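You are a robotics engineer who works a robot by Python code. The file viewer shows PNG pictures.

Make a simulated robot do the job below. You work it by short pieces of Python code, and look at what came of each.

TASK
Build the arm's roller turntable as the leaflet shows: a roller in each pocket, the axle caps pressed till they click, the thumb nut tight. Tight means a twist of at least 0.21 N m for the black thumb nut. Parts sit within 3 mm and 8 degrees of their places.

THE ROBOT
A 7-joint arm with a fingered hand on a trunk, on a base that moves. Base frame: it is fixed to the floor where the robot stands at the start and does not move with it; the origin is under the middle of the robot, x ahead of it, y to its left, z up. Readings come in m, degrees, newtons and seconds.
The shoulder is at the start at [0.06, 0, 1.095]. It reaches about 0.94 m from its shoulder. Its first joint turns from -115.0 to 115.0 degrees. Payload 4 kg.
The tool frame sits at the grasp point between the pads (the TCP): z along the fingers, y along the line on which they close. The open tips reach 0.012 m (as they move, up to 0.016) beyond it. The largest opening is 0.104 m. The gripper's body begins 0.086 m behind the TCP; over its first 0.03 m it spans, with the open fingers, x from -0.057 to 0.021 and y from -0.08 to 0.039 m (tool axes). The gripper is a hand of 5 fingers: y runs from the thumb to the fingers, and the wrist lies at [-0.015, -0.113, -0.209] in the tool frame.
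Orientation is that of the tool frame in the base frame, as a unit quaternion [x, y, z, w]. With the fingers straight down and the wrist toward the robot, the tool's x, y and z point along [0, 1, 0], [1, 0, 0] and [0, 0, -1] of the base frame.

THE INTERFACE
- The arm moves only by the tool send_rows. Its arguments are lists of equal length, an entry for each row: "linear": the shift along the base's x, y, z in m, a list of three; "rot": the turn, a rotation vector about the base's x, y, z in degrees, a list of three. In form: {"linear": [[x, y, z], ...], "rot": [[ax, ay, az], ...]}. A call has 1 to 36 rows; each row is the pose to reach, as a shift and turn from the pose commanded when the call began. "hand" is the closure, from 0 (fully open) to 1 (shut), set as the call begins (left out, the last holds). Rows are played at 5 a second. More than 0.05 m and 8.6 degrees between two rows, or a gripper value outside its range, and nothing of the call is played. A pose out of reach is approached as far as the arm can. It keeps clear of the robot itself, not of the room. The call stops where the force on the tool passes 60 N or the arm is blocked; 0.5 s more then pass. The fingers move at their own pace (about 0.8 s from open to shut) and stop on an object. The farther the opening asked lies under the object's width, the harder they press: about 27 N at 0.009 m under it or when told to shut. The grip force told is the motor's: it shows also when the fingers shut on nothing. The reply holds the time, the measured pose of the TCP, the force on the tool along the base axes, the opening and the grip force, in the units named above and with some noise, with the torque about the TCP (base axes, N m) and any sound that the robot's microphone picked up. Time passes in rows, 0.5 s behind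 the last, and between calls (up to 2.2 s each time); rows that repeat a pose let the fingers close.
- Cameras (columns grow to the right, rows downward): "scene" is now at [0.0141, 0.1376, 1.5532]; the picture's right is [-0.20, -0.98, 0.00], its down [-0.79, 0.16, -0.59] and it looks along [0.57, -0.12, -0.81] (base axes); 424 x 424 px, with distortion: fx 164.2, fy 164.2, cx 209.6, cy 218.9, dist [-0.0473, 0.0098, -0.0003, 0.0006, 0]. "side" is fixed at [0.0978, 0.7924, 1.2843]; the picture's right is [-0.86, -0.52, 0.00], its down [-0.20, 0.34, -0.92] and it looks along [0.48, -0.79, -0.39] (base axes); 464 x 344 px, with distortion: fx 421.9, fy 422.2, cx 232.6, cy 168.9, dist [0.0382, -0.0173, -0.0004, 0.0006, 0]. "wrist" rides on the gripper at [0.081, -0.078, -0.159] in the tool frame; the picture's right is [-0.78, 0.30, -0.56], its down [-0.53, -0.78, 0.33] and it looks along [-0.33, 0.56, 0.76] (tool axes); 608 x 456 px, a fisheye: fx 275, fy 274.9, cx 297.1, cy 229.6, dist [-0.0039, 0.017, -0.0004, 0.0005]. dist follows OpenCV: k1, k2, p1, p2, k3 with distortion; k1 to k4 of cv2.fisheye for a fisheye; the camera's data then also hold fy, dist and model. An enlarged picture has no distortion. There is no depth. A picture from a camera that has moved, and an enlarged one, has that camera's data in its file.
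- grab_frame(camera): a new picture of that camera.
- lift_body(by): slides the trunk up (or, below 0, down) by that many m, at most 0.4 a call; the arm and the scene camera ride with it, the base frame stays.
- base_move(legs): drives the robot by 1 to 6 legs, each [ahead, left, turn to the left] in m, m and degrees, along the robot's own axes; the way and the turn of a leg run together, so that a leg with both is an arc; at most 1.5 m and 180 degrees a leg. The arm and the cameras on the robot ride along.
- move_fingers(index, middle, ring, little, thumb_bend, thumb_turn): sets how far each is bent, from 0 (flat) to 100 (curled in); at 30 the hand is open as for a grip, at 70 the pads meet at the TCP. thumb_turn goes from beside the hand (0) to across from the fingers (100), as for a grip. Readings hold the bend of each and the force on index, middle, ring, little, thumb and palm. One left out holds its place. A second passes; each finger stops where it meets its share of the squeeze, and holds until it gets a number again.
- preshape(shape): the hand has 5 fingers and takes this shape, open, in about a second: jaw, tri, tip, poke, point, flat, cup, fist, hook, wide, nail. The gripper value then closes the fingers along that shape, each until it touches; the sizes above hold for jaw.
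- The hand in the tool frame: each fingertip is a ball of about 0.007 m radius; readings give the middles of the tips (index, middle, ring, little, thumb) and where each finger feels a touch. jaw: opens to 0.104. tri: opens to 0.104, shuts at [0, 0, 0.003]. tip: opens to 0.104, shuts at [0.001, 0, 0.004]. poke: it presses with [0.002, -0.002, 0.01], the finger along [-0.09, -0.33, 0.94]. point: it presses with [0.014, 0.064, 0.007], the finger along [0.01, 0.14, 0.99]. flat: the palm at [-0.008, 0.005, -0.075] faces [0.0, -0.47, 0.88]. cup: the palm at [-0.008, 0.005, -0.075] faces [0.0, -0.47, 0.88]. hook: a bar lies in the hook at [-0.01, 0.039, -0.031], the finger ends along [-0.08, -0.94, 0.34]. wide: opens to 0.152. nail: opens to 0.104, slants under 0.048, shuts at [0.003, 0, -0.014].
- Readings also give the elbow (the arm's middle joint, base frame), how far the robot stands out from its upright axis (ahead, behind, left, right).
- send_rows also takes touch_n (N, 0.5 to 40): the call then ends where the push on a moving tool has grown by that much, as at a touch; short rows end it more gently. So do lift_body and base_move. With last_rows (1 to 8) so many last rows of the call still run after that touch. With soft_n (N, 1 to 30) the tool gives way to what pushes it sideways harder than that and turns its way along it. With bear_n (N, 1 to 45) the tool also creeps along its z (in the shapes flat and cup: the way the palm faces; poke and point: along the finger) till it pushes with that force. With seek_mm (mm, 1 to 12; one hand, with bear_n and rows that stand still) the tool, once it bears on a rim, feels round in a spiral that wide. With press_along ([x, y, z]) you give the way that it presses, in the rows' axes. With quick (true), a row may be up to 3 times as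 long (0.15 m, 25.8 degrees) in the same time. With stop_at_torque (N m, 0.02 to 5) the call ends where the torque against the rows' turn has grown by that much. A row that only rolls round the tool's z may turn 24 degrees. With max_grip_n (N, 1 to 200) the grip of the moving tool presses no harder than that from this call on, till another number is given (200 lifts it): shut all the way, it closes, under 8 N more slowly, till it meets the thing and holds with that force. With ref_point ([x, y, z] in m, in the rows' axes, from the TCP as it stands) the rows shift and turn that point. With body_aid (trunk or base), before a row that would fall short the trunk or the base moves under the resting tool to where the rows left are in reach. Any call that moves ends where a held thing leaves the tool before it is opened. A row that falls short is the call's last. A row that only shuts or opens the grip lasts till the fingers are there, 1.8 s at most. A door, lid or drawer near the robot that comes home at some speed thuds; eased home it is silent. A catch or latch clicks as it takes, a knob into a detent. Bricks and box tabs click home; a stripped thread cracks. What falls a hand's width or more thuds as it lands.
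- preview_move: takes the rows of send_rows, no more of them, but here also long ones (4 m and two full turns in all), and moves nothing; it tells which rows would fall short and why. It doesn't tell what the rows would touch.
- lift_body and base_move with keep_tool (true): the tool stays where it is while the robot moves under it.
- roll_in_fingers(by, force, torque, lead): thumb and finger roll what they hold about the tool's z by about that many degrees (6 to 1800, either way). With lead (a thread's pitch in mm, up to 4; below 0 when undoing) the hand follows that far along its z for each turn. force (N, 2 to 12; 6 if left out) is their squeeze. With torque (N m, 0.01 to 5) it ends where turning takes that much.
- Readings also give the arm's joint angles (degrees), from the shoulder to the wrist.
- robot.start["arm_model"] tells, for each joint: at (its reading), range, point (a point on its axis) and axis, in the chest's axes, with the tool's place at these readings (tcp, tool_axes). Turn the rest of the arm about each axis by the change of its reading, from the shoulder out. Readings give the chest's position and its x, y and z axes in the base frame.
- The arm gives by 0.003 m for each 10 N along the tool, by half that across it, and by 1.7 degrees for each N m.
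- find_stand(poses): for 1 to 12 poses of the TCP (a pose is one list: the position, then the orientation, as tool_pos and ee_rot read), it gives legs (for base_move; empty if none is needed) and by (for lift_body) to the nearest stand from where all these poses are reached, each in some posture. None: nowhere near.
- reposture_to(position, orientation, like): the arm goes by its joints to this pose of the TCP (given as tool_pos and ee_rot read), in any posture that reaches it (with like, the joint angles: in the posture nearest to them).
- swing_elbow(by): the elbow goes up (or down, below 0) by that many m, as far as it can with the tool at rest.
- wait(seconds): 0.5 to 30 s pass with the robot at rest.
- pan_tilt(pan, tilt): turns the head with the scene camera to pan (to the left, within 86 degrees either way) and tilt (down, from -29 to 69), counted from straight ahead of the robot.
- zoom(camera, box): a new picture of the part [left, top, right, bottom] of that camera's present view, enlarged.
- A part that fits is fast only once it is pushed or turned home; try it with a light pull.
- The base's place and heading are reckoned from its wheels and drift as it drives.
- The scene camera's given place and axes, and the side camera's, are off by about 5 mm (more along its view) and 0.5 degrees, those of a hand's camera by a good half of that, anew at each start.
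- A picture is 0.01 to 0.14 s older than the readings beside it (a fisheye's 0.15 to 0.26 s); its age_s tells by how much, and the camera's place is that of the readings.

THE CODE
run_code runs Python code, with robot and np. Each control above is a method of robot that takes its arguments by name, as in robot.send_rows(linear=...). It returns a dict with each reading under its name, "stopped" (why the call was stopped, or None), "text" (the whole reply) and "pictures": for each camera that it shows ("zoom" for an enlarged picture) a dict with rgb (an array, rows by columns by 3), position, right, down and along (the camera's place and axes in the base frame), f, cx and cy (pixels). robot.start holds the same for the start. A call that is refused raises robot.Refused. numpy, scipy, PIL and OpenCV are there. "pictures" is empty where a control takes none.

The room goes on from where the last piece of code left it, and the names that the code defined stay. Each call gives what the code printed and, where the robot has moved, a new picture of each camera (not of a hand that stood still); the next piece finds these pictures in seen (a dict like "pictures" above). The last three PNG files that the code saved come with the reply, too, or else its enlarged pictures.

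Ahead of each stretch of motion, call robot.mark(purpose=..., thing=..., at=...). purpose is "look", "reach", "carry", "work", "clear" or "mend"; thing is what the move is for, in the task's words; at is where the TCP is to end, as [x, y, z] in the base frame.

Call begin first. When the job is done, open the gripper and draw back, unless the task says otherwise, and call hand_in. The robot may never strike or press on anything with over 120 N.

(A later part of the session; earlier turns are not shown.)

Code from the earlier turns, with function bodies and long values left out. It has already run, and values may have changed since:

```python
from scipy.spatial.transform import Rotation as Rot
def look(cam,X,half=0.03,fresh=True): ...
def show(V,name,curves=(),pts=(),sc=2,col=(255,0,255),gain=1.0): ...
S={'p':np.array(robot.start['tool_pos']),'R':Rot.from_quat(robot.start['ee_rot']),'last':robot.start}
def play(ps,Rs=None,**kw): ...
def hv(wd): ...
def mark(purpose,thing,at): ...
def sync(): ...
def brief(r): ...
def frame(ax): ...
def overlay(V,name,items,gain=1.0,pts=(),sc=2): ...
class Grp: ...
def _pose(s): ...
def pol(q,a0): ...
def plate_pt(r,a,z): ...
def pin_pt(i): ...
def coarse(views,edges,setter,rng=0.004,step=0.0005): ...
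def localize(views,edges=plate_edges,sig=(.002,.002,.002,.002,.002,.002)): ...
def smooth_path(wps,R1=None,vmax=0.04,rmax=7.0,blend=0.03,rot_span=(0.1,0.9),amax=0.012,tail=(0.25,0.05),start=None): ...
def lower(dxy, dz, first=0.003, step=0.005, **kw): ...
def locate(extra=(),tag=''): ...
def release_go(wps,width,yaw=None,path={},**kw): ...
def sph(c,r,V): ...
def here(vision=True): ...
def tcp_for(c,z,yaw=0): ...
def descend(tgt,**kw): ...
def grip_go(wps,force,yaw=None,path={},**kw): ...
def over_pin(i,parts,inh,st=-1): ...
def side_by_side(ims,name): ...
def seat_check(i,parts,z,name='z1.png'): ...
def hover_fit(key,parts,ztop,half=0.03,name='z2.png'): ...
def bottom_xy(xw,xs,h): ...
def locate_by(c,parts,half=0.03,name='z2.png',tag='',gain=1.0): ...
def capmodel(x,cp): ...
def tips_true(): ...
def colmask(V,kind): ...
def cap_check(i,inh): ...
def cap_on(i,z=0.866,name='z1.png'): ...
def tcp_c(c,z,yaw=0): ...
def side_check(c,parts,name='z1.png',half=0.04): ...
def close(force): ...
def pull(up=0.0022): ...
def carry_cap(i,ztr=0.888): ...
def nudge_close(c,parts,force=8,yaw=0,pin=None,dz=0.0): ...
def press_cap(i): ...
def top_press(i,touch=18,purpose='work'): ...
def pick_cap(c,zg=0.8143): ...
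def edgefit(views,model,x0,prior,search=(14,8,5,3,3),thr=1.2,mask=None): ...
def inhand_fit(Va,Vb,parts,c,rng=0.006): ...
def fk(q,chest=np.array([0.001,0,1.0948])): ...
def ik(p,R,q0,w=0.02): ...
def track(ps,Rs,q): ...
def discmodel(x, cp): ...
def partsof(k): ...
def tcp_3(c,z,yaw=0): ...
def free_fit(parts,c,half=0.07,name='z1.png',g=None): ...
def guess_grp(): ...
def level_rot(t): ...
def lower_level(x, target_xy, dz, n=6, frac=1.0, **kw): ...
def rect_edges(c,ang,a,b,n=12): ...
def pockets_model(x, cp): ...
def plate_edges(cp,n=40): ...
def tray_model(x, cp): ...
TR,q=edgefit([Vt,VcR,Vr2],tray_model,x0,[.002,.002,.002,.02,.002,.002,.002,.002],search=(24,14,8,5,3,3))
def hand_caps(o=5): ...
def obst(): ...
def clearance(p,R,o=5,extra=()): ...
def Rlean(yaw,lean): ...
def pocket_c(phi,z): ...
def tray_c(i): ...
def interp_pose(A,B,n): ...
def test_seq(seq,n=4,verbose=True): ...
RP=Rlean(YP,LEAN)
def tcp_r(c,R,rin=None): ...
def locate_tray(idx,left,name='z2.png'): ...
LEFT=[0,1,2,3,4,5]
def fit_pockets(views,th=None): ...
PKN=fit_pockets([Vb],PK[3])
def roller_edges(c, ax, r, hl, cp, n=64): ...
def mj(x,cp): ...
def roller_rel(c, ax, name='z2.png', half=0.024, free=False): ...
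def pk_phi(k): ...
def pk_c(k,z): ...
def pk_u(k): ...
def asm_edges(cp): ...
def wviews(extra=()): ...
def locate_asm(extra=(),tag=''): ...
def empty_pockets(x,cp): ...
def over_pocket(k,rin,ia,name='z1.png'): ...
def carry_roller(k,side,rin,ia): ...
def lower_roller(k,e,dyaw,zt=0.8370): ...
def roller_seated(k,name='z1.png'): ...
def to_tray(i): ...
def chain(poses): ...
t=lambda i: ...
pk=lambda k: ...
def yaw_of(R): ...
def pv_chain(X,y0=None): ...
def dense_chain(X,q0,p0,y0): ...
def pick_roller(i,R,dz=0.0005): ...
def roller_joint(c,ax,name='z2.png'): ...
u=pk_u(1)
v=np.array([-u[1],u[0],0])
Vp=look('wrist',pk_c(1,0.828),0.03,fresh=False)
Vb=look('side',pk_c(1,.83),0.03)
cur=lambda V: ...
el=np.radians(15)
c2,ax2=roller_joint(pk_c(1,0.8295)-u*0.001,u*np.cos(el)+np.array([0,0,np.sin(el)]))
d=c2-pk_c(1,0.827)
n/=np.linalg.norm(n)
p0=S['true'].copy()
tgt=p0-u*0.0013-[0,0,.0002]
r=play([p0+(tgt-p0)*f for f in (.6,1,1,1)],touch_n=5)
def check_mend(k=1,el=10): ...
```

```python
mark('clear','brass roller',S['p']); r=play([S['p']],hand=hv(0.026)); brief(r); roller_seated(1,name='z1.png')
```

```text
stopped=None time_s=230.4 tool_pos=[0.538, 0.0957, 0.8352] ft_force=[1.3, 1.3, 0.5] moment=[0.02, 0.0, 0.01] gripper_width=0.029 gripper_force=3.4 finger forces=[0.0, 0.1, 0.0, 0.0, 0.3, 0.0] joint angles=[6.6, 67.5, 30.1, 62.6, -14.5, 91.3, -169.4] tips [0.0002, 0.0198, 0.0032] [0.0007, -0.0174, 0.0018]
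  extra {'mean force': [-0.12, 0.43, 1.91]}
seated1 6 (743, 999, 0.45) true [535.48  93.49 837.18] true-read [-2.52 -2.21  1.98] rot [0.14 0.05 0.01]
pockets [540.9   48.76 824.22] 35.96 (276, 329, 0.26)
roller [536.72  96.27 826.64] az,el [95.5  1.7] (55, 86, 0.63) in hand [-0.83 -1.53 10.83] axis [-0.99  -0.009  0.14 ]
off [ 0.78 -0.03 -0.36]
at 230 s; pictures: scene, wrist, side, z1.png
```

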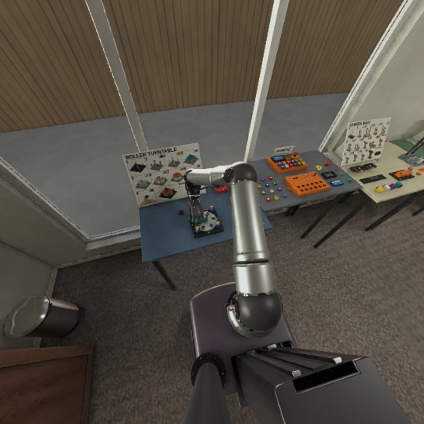

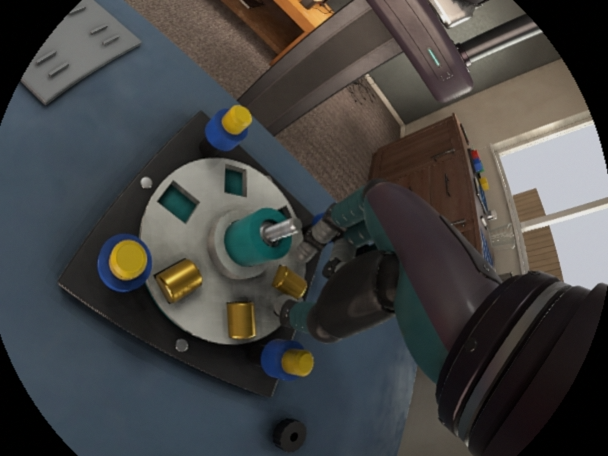

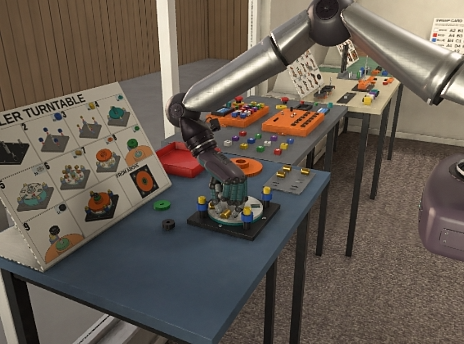

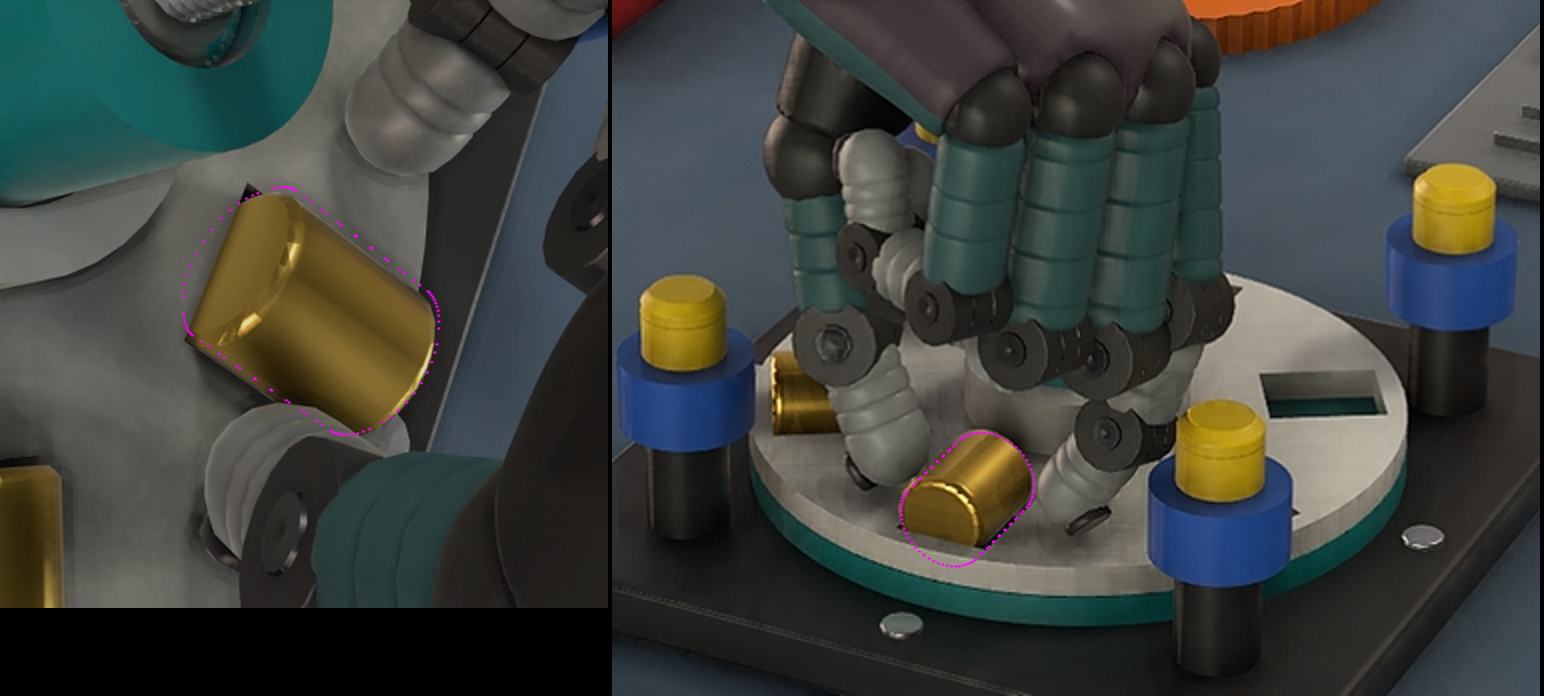

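```python
ih,q=to_tray(5)
```

```text
22 min clear (np.float64(7.9), 'index0-blue1')
stopped=None time_s=236.0 tool_pos=[0.4891, -0.2473, 0.8346] ft_force=[0.2, 0.4, 0.5] moment=[0.0, 0.01, 0.06] gripper_width=0.0266 gripper_force=0.0 finger forces=[0.0, 0.0, 0.0, 0.0, 0.1, 0.0] joint angles=[51.9, 60.1, 18.7, 74.1, 16.2, 70.0, -146.4] tips [-0.0001, 0.0201, 0.0039] [0.0007, -0.0224, 0.0024]
tray [5] (82, 91, 0.36) true [ 488.6557 -248.4905  835.3441] true-read [-0.44 -1.19  0.74] rot [ 0.   -0.04  0.1 ] roller in hand [ 1.99 -2.38 21.8 ]
at 236 s; pictures: scene, wrist, side, z2.png
```

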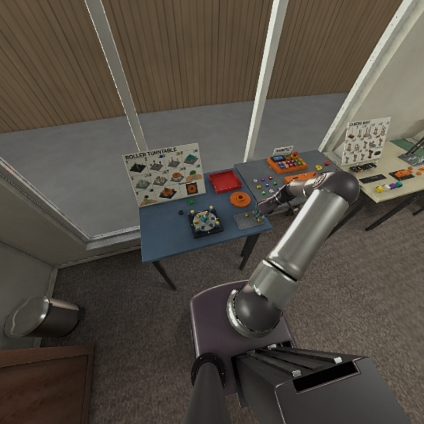

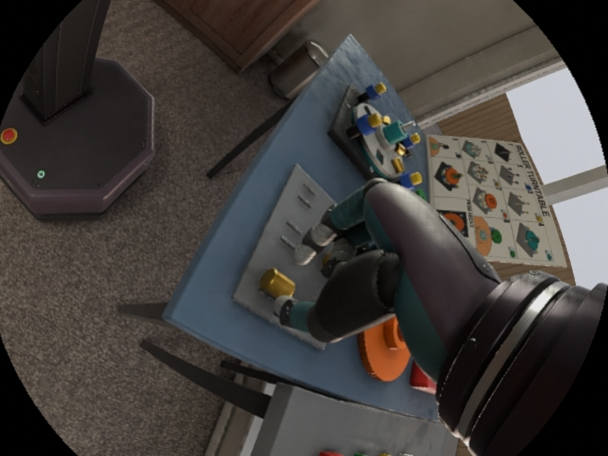

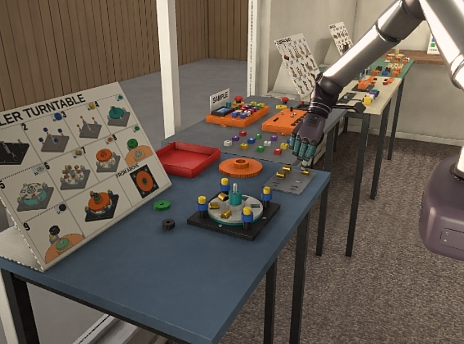

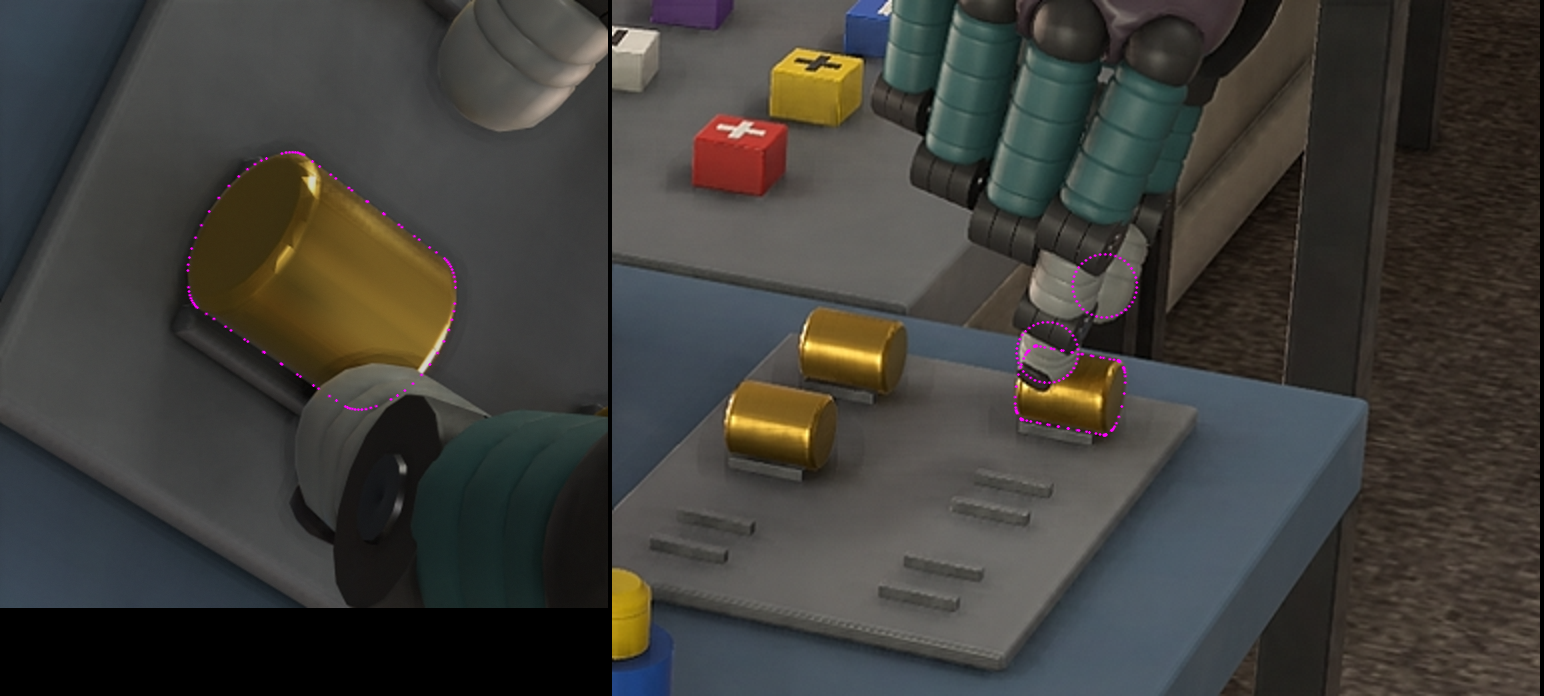

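```python
def pick_roller(i,R,dz=-0.0002):
    S['p']=S['true'].copy(); p0=S['p'].copy(); tgt=tcp_r(tray_c(i),R)+[0,0,dz]; d=tgt-p0; print(d*1000)
    mark('reach','brass roller',tgt)
    fs=(.25,.5,.75,.93,.99,1)
    r=play([p0+np.r_[d[:2]*min(1,f*2),d[2]*f] for f in fs],touch_n=4); brief(r)
    ih,q=locate_tray(i,LEFT)
    if r['stopped'] is None and abs(ih[0]+.0008)<.0018 and abs(ih[1]+.0006)<.002 and .0043<ih[2]<.0068:
        r=close(8); locate_tray(i,LEFT)
        c,ax,ih,ia,q=roller_rel(tray_c(i),[np.cos(TR[3]),np.sin(TR[3]),0],name='z1.png'); return ih,ia
    print('NOT closed'); return ih,None
rin,ia0=pick_roller(5,RP)
```

```text
[  0.0671  -1.6949 -16.5394]
stopped=None time_s=237.4 tool_pos=[0.4894, -0.2498, 0.8196] ft_force=[0.1, 0.5, 0.1] moment=[-0.05, 0.0, 0.02] gripper_width=0.0266 gripper_force=0.1 finger forces=[0.1, 0.0, 0.0, 0.0, 0.0, 0.1] joint angles=[51.9, 62.1, 18.6, 73.4, 15.8, 68.9, -147.1] tips [-0.0001, 0.0201, 0.0039] [0.0007, -0.0224, 0.0024]
tray [5] (92, 96, 0.36) true [ 488.0994 -249.863   819.9428] true-read [-1.3  -0.06  0.34] rot [ 0.01 -0.08  0.17] roller in hand [-1.18 -1.02  6.72]
stopped=None time_s=239.1 tool_pos=[0.4894, -0.2498, 0.8197] ft_force=[-0.8, -0.3, 0.1] moment=[0.0, 0.0, -0.01] gripper_width=0.0116 gripper_force=8.3 finger forces=[7.4, 0.0, 0.0, 0.0, 7.4, 0.0] joint angles=[51.9, 62.1, 18.6, 73.4, 15.8, 68.9, -147.1] tips [-0.0006, 0.0127, 0.0042] [-0.0001, -0.015, 0.0026]
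  extra {'mean force': [-0.21, 0.08, 0.01], 'touch': [[0.0006, 0.0085, 0.0054], None, None, None, [0.0, -0.0094, 0.0041]]}
tray [5] (72, 88, 0.29) true [ 488.1421 -250.7568  819.4339] true-read [-1.26 -0.96 -0.27] rot [-0.    0.03 -0.04] roller in hand [-1.32 -0.11  6.23]
roller [ 490.46 -250.64  813.5 ] az,el [5.4 0. ] (71, 85, 0.3) in hand [-1.33 -0.12  6.23] axis [-0.987 -0.001  0.162]
at 239 s; pictures: scene, wrist, side, z2.png, z1.png
```

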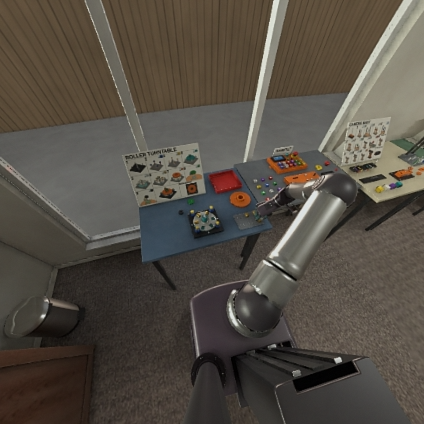

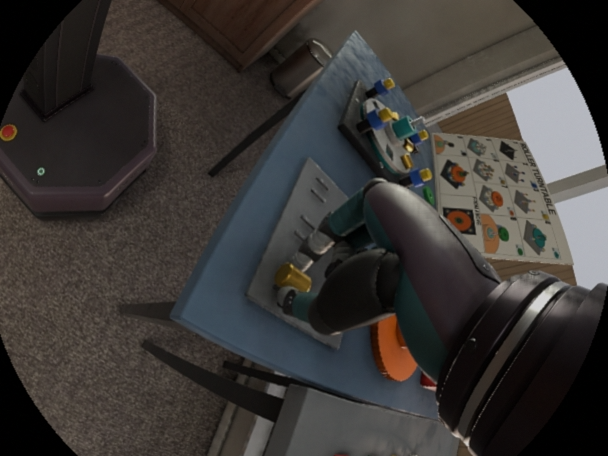

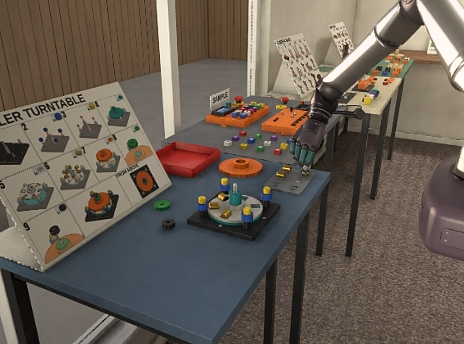

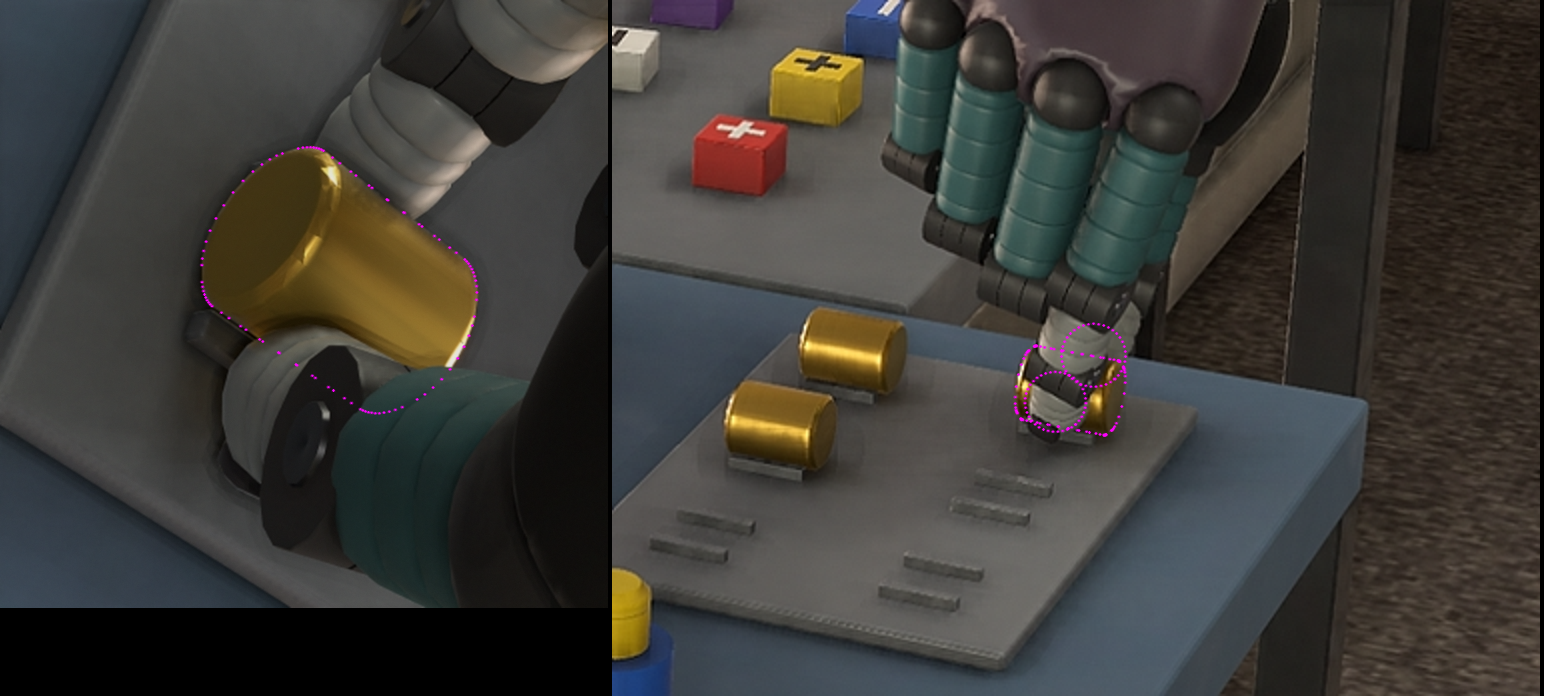

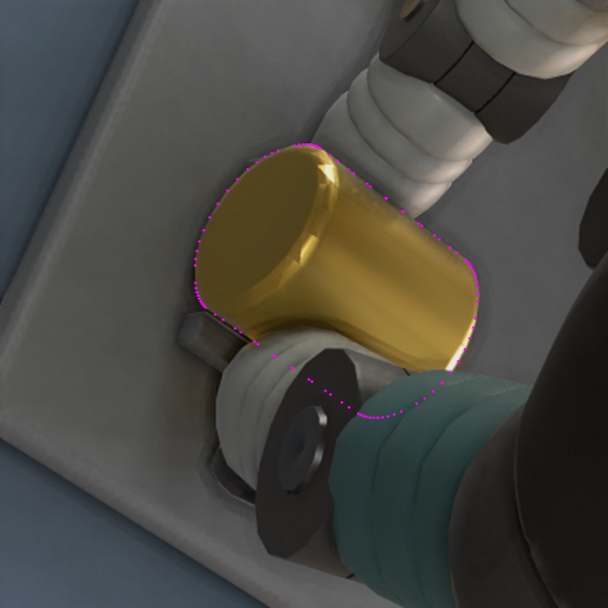

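```python
LEFT.remove(5); S['p']=S['true'].copy()
r=carry_roller(4,'+',rin,ia0)
c,ax,ih2,ia2,e,dyaw=over_pocket(4,rin,ia0)
```

```text
yaw 6.02983027222824 24 min clear (np.float64(10.3), 'index0-blue3')
stopped=None time_s=245.1 tool_pos=[0.5484, 0.0051, 0.8432] ft_force=[-0.2, -0.7, -1.0] moment=[0.01, -0.01, 0.01] gripper_width=0.0126 gripper_force=8.0 finger forces=[7.1, 0.0, 0.0, 0.0, 7.1, 0.0] joint angles=[32.9, 49.0, 41.7, 115.3, 55.5, -30.8, -83.8] tips [0.0017, 0.0132, 0.0046] [0.0005, -0.0137, 0.0035]
  extra {'touch': [[0.0014, 0.0086, 0.0042], None, None, None, [0.0, -0.009, 0.004]]}
pocket4 6 (673, 904, 0.42) true [546.46   5.59 844.4 ] true-read [-1.94  0.49  1.2 ] rot [-0.15 -0.13  0.01]
pockets [541.04  48.76 824.2 ] 35.92 (317, 386, 0.26)
roller [546.41   3.37 838.74] az,el [-82.9   0.2] (67, 81, 0.49) in hand [-1.25 -0.3   5.94] axis [-0.987  0.013  0.16 ]
to go: radial 2.11 tangential -0.66  yaw -1.2  pitch 0.2  bottom over cage 5.54 clear (np.float64(6.3), 'index1-blue3')
at 245 s; pictures: scene, wrist, side, z1.png
```

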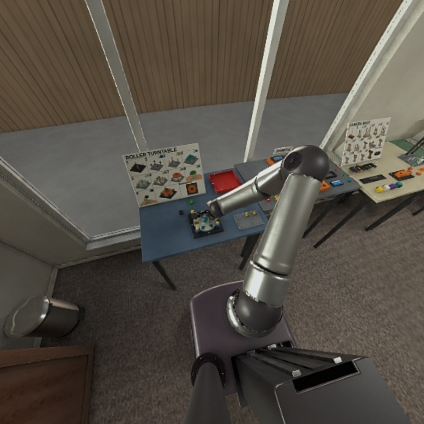

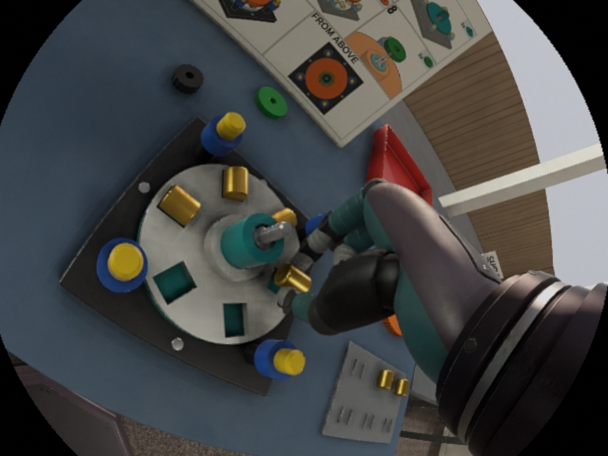

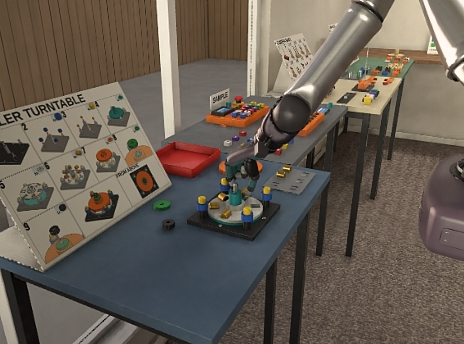

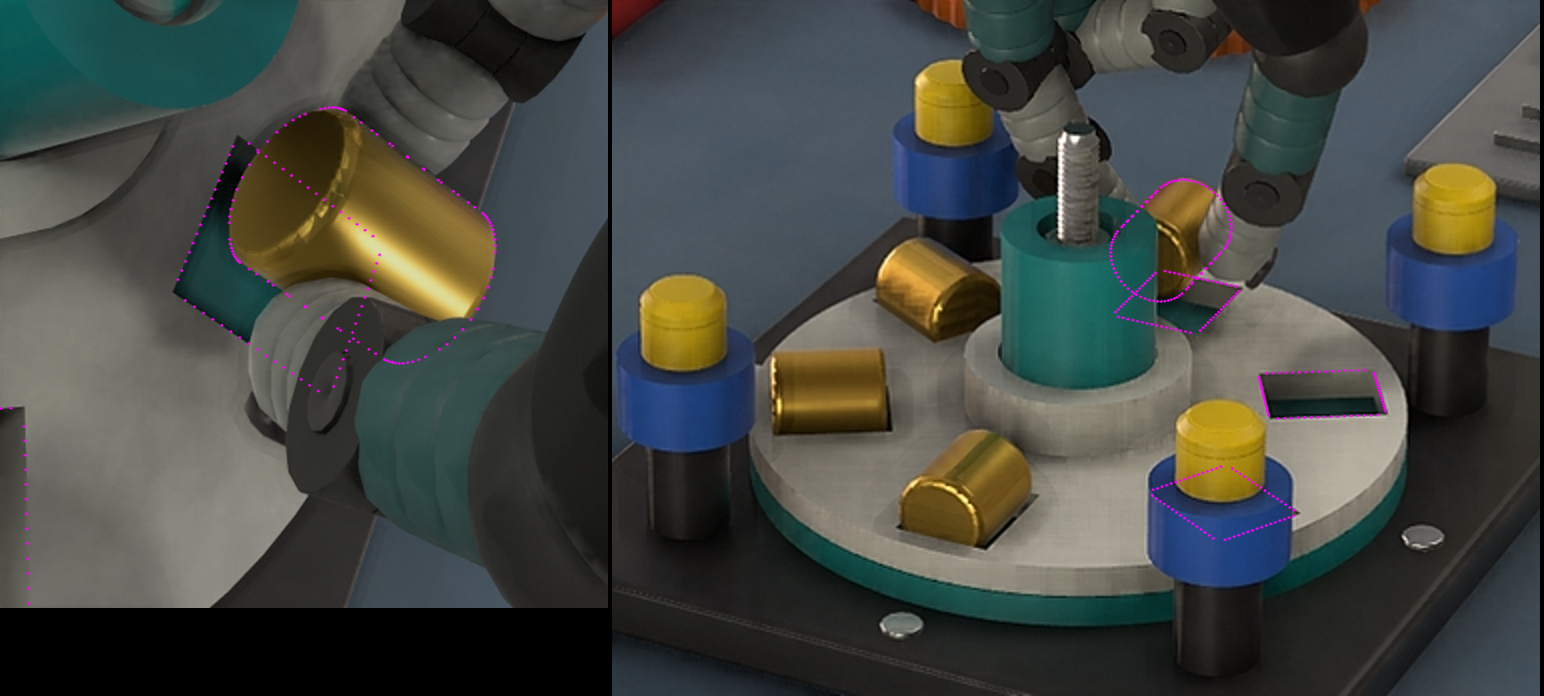

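```python
def lower_roller(k,e,dyaw,zt=0.8374):
    S['p']=S['true'].copy(); p0=S['p'].copy(); dz=p0[2]-zt; R=Rot.from_euler('z',dyaw if abs(dyaw)>0.8 else 0,degrees=True)*S['R']
    d=np.r_[e[:2],0]; mark('carry','brass roller',p0+d-[0,0,dz])
    fs=(.1,.3,.55,.8,.95,1,1); r=play([p0+d-[0,0,dz*f] for f in fs],[R]*len(fs),touch_n=3.5); brief(r); return r
r=lower_roller(4,e,dyaw)
c,ax,ih2,ia2,e,dyaw=over_pocket(4,rin,ia0)
```

```text
stopped=None time_s=246.6 tool_pos=[0.5468, 0.0038, 0.8367] ft_force=[-0.3, 0.0, -0.6] moment=[-0.03, 0.03, -0.01] gripper_width=0.0127 gripper_force=8.8 finger forces=[7.3, 0.1, 0.1, 0.0, 7.2, 0.0] joint angles=[32.3, 50.0, 41.3, 115.3, 55.0, -32.5, -82.3] tips [-0.0001, 0.0129, 0.0038] [0.0011, -0.0142, 0.0037]
  extra {'touch': [[0.0013, 0.0093, 0.004], None, None, None, [0.0008, -0.0081, 0.004]]}
pocket4 6 (648, 911, 0.48) true [545.35   3.32 837.89] true-read [-1.45 -0.48  1.19] rot [-0.15 -0.05  0.05]
pockets [541.04  48.76 824.17] 35.91 (311, 384, 0.29)
roller [546.     1.21 832.  ] az,el [-86.4  -0.3] (63, 88, 0.39) in hand [-1.13  0.48  6.17] axis [-0.985 -0.022  0.173]
to go: radial -0.00 tangential -0.03  yaw 2.3  pitch -0.3  bottom over cage -1.17 clear (np.float64(4.6), 'index1-blue3')
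at 247 s; pictures: scene, wrist, side, z1.png
```

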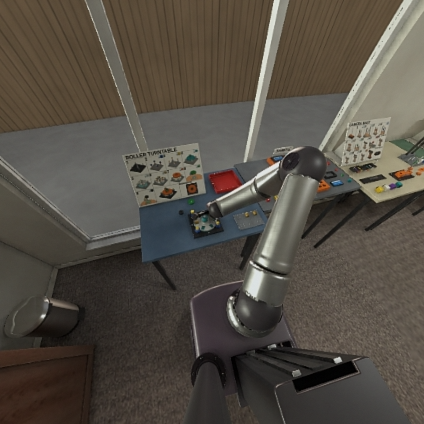

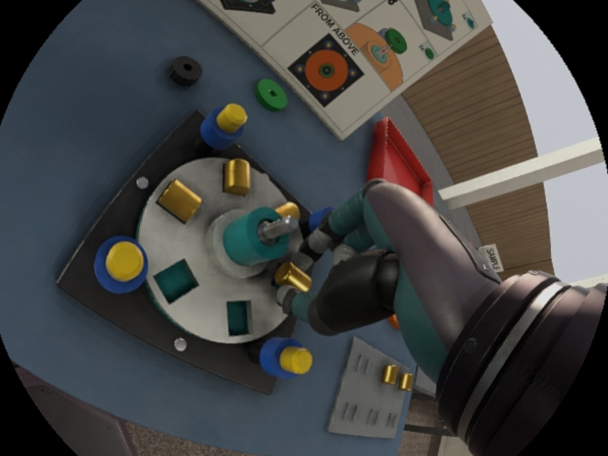

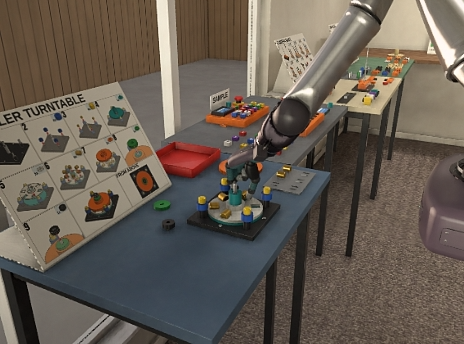

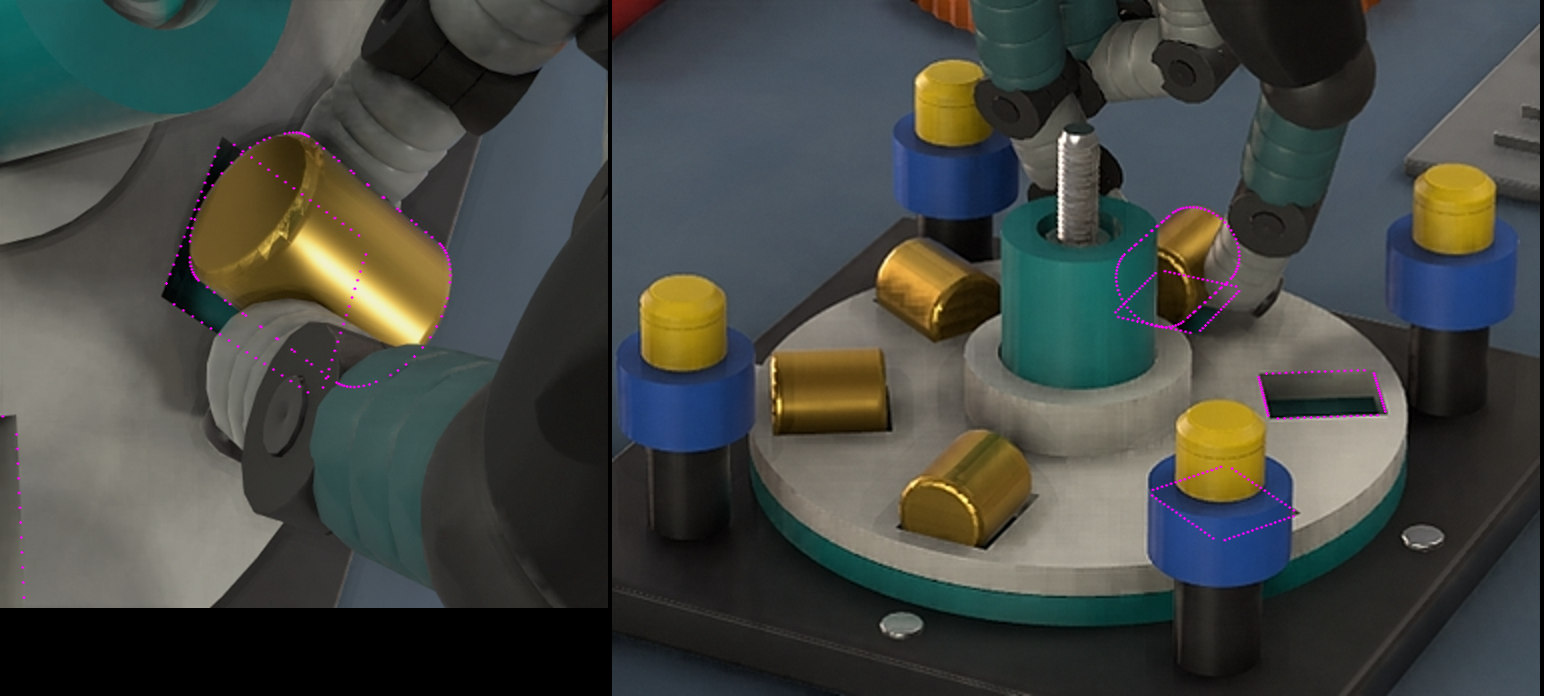

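```python
mark('clear','brass roller',S['p']); r=play([S['p']],hand=hv(0.026)); brief(r); roller_seated(4,name='z1.png')
```

```text
stopped=None time_s=248.1 tool_pos=[0.5468, 0.0038, 0.8369] ft_force=[-0.5, 0.4, 0.5] moment=[0.02, -0.04, -0.02] gripper_width=0.0261 gripper_force=0.2 finger forces=[0.0, 0.1, 0.0, 0.0, 0.0, 0.0] joint angles=[32.3, 49.9, 41.3, 115.3, 55.0, -32.5, -82.3] tips [0.0002, 0.0212, 0.0048] [-0.0003, -0.0205, 0.0027]
  extra {'mean force': [0.0, 0.07, -0.08]}
seated4 6 (686, 948, 0.46) true [545.38   3.31 837.96] true-read [-1.42 -0.49  1.06] rot [-0.17 -0.07  0.07]
pockets [541.02  48.73 824.33] 35.71 (212, 233, 0.25)
roller [546.22   1.28 827.05] az,el [-85.4   0.5] (63, 89, 0.59) in hand [-0.22  0.68 11.1 ] axis [-0.987 -0.006  0.16 ]
off [0.45 0.12 0.05]
at 248 s; pictures: scene, wrist, side, z1.png
```

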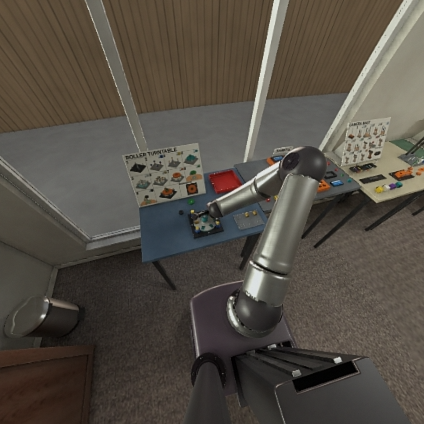

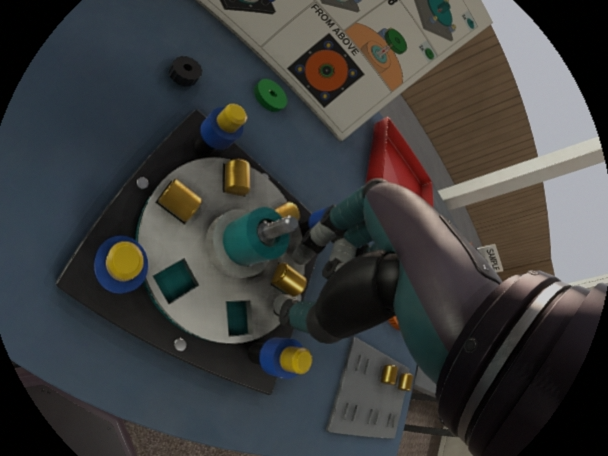

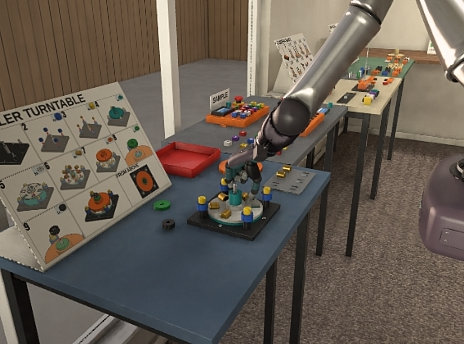

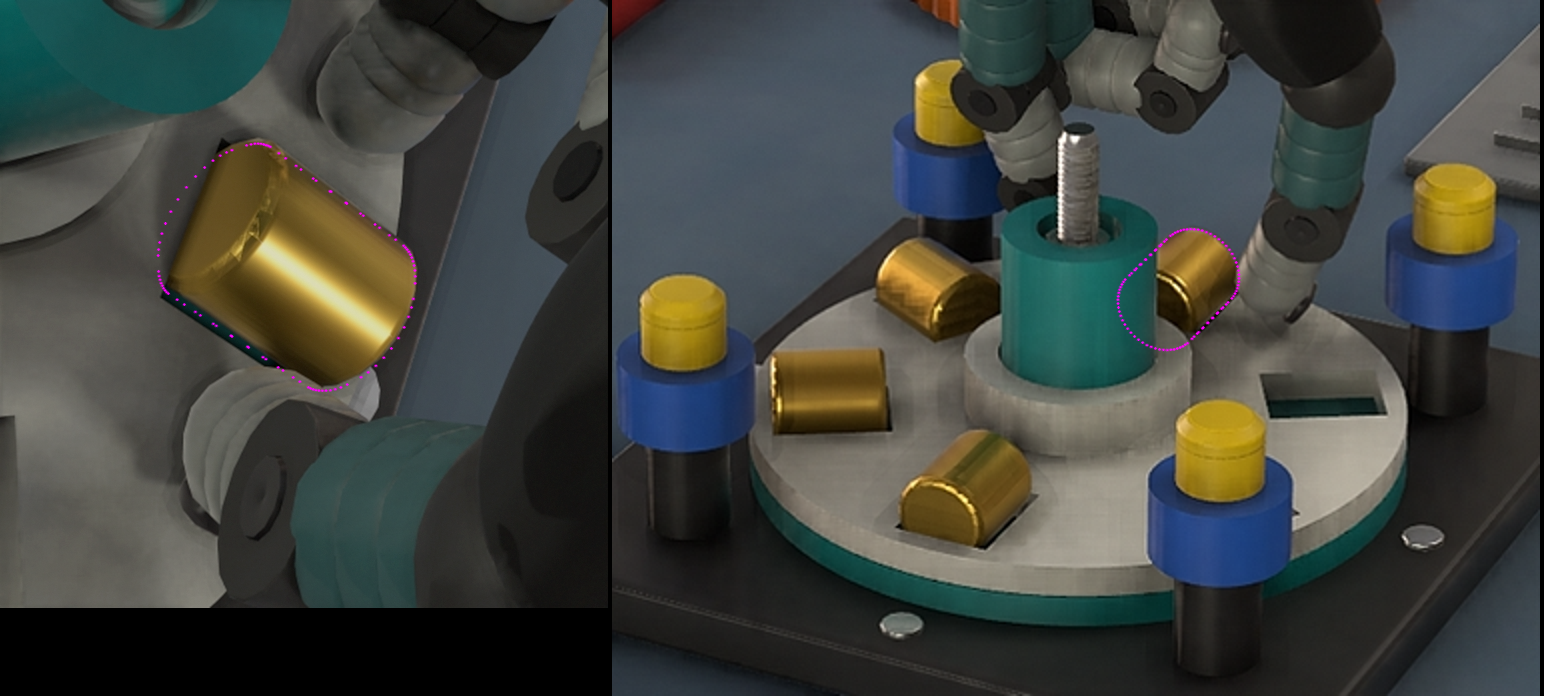

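```python
RP=Rlean(-84.8,9)
ih,q=to_tray(1)
```

```text
22 min clear (np.float64(7.0), 'index0-blue3')
stopped=None time_s=252.7 tool_pos=[0.5432, -0.1972, 0.835] ft_force=[0.5, -0.9, -0.2] moment=[0.01, 0.0, 0.01] gripper_width=0.0262 gripper_force=0.0 finger forces=[0.1, 0.0, 0.0, 0.0, 0.1, 0.0] joint angles=[28.6, 55.5, 27.5, 88.9, 107.0, -64.9, -61.3] tips [0.0002, 0.0212, 0.0048] [-0.0003, -0.0205, 0.0027]
tray [1, 2] (157, 184, 0.41) true [ 543.4516 -198.2913  836.0795] true-read [ 0.25 -1.09  1.08] rot [-0.1   0.    0.25] roller in hand [-0.01 -2.79 22.9 ]
at 253 s; pictures: scene, wrist, side, z2.png
```

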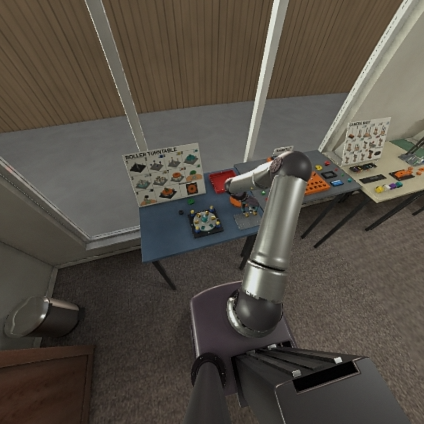

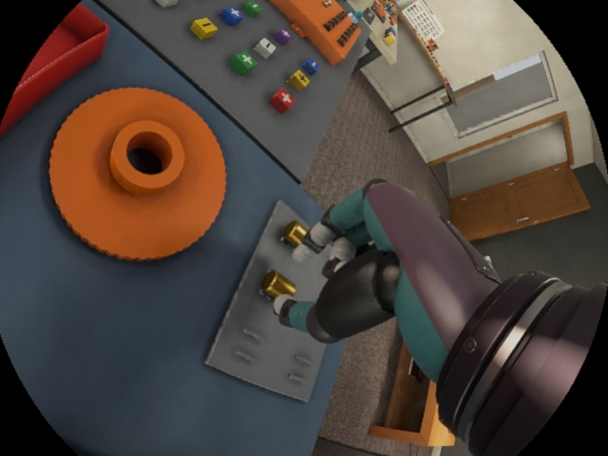

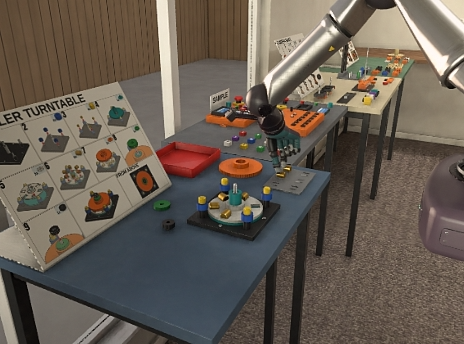

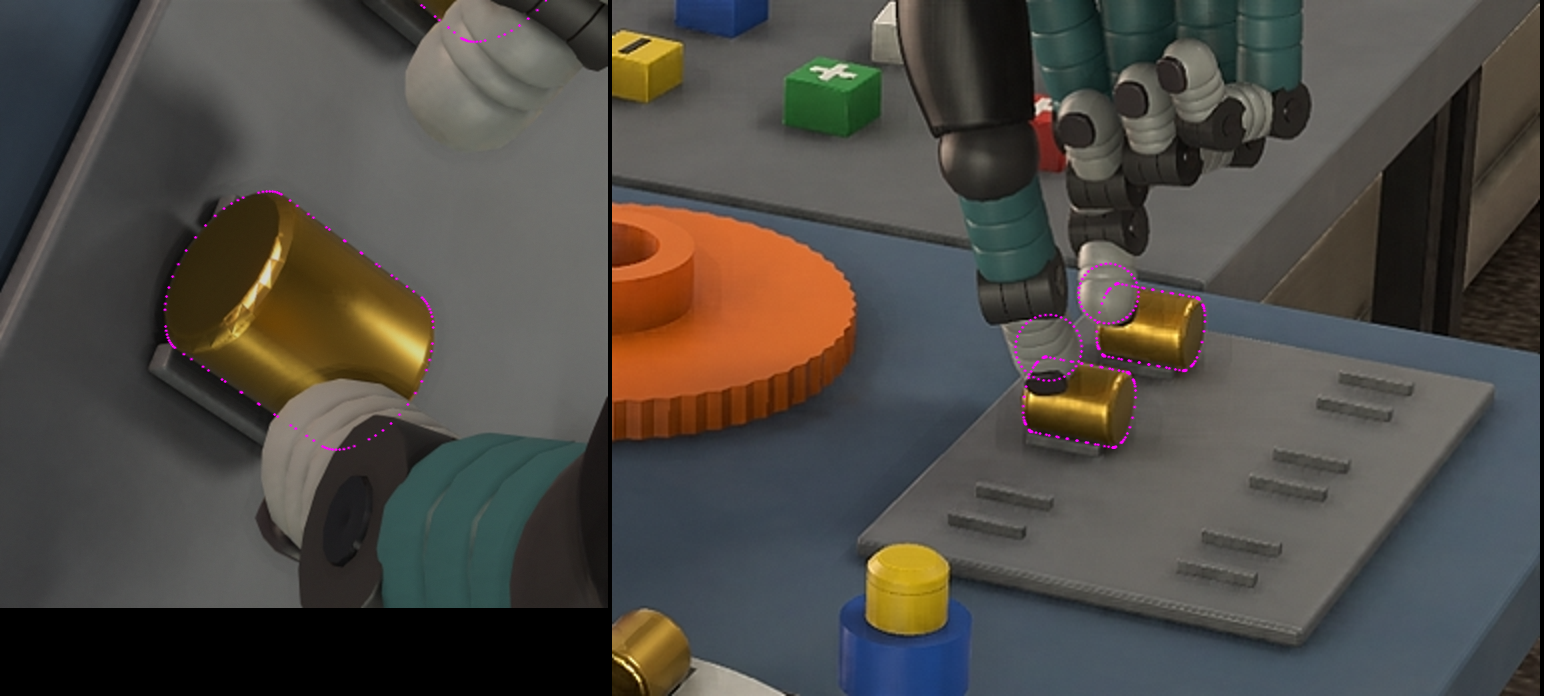

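```python
rin,ia0=pick_roller(1,RP,dz=0.0)
```

```text
[ -2.3112   1.986  -17.0748]
stopped=None time_s=254.1 tool_pos=[0.5396, -0.1949, 0.8171] ft_force=[0.0, 0.4, 0.2] moment=[-0.03, -0.01, -0.01] gripper_width=0.0262 gripper_force=0.1 finger forces=[0.3, 0.1, 0.1, 0.0, 0.0, 0.0] joint angles=[28.1, 57.3, 26.8, 89.1, 105.8, -63.9, -59.3] tips [0.0002, 0.0212, 0.0048] [-0.0003, -0.0205, 0.0027]
  extra {'touch': [[0.003, 0.0234, 0.013], None, None, None, None]}
tray [1] (89, 96, 0.28) true [ 540.7206 -196.7104  818.7184] true-read [ 1.12 -1.81  1.62] rot [-0.01  0.06  0.11] roller in hand [-0.34 -0.96  5.35]
stopped=None time_s=255.4 tool_pos=[0.5396, -0.1948, 0.8169] ft_force=[-0.6, 0.1, 0.0] moment=[0.0, 0.03, -0.01] gripper_width=0.0152 gripper_force=8.4 finger forces=[7.2, 0.0, 0.0, 0.0, 6.7, 0.1] joint angles=[28.1, 57.3, 26.8, 89.1, 105.8, -63.9, -59.3] tips [0.0005, 0.0118, 0.0044] [-0.0002, -0.0155, 0.0012]
  extra {'mean force': [0.05, 0.0, 0.34], 'touch': [[0.0007, 0.0081, 0.0031], None, None, None, [0.0003, -0.0098, 0.0034]]}
tray [1] (64, 75, 0.23) true [ 540.8023 -196.6674  817.8925] true-read [ 1.2  -1.87  0.99] rot [-0.    0.01  0.01] roller in hand [-0.57 -0.92  4.55]
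roller [ 539.42 -195.86  813.5 ] az,el [5.4 0. ] (66, 77, 0.25) in hand [-0.56 -0.92  4.55] axis [ 0.986  0.002 -0.164]
at 255 s; pictures: scene, wrist, side, z2.png, z1.png
```

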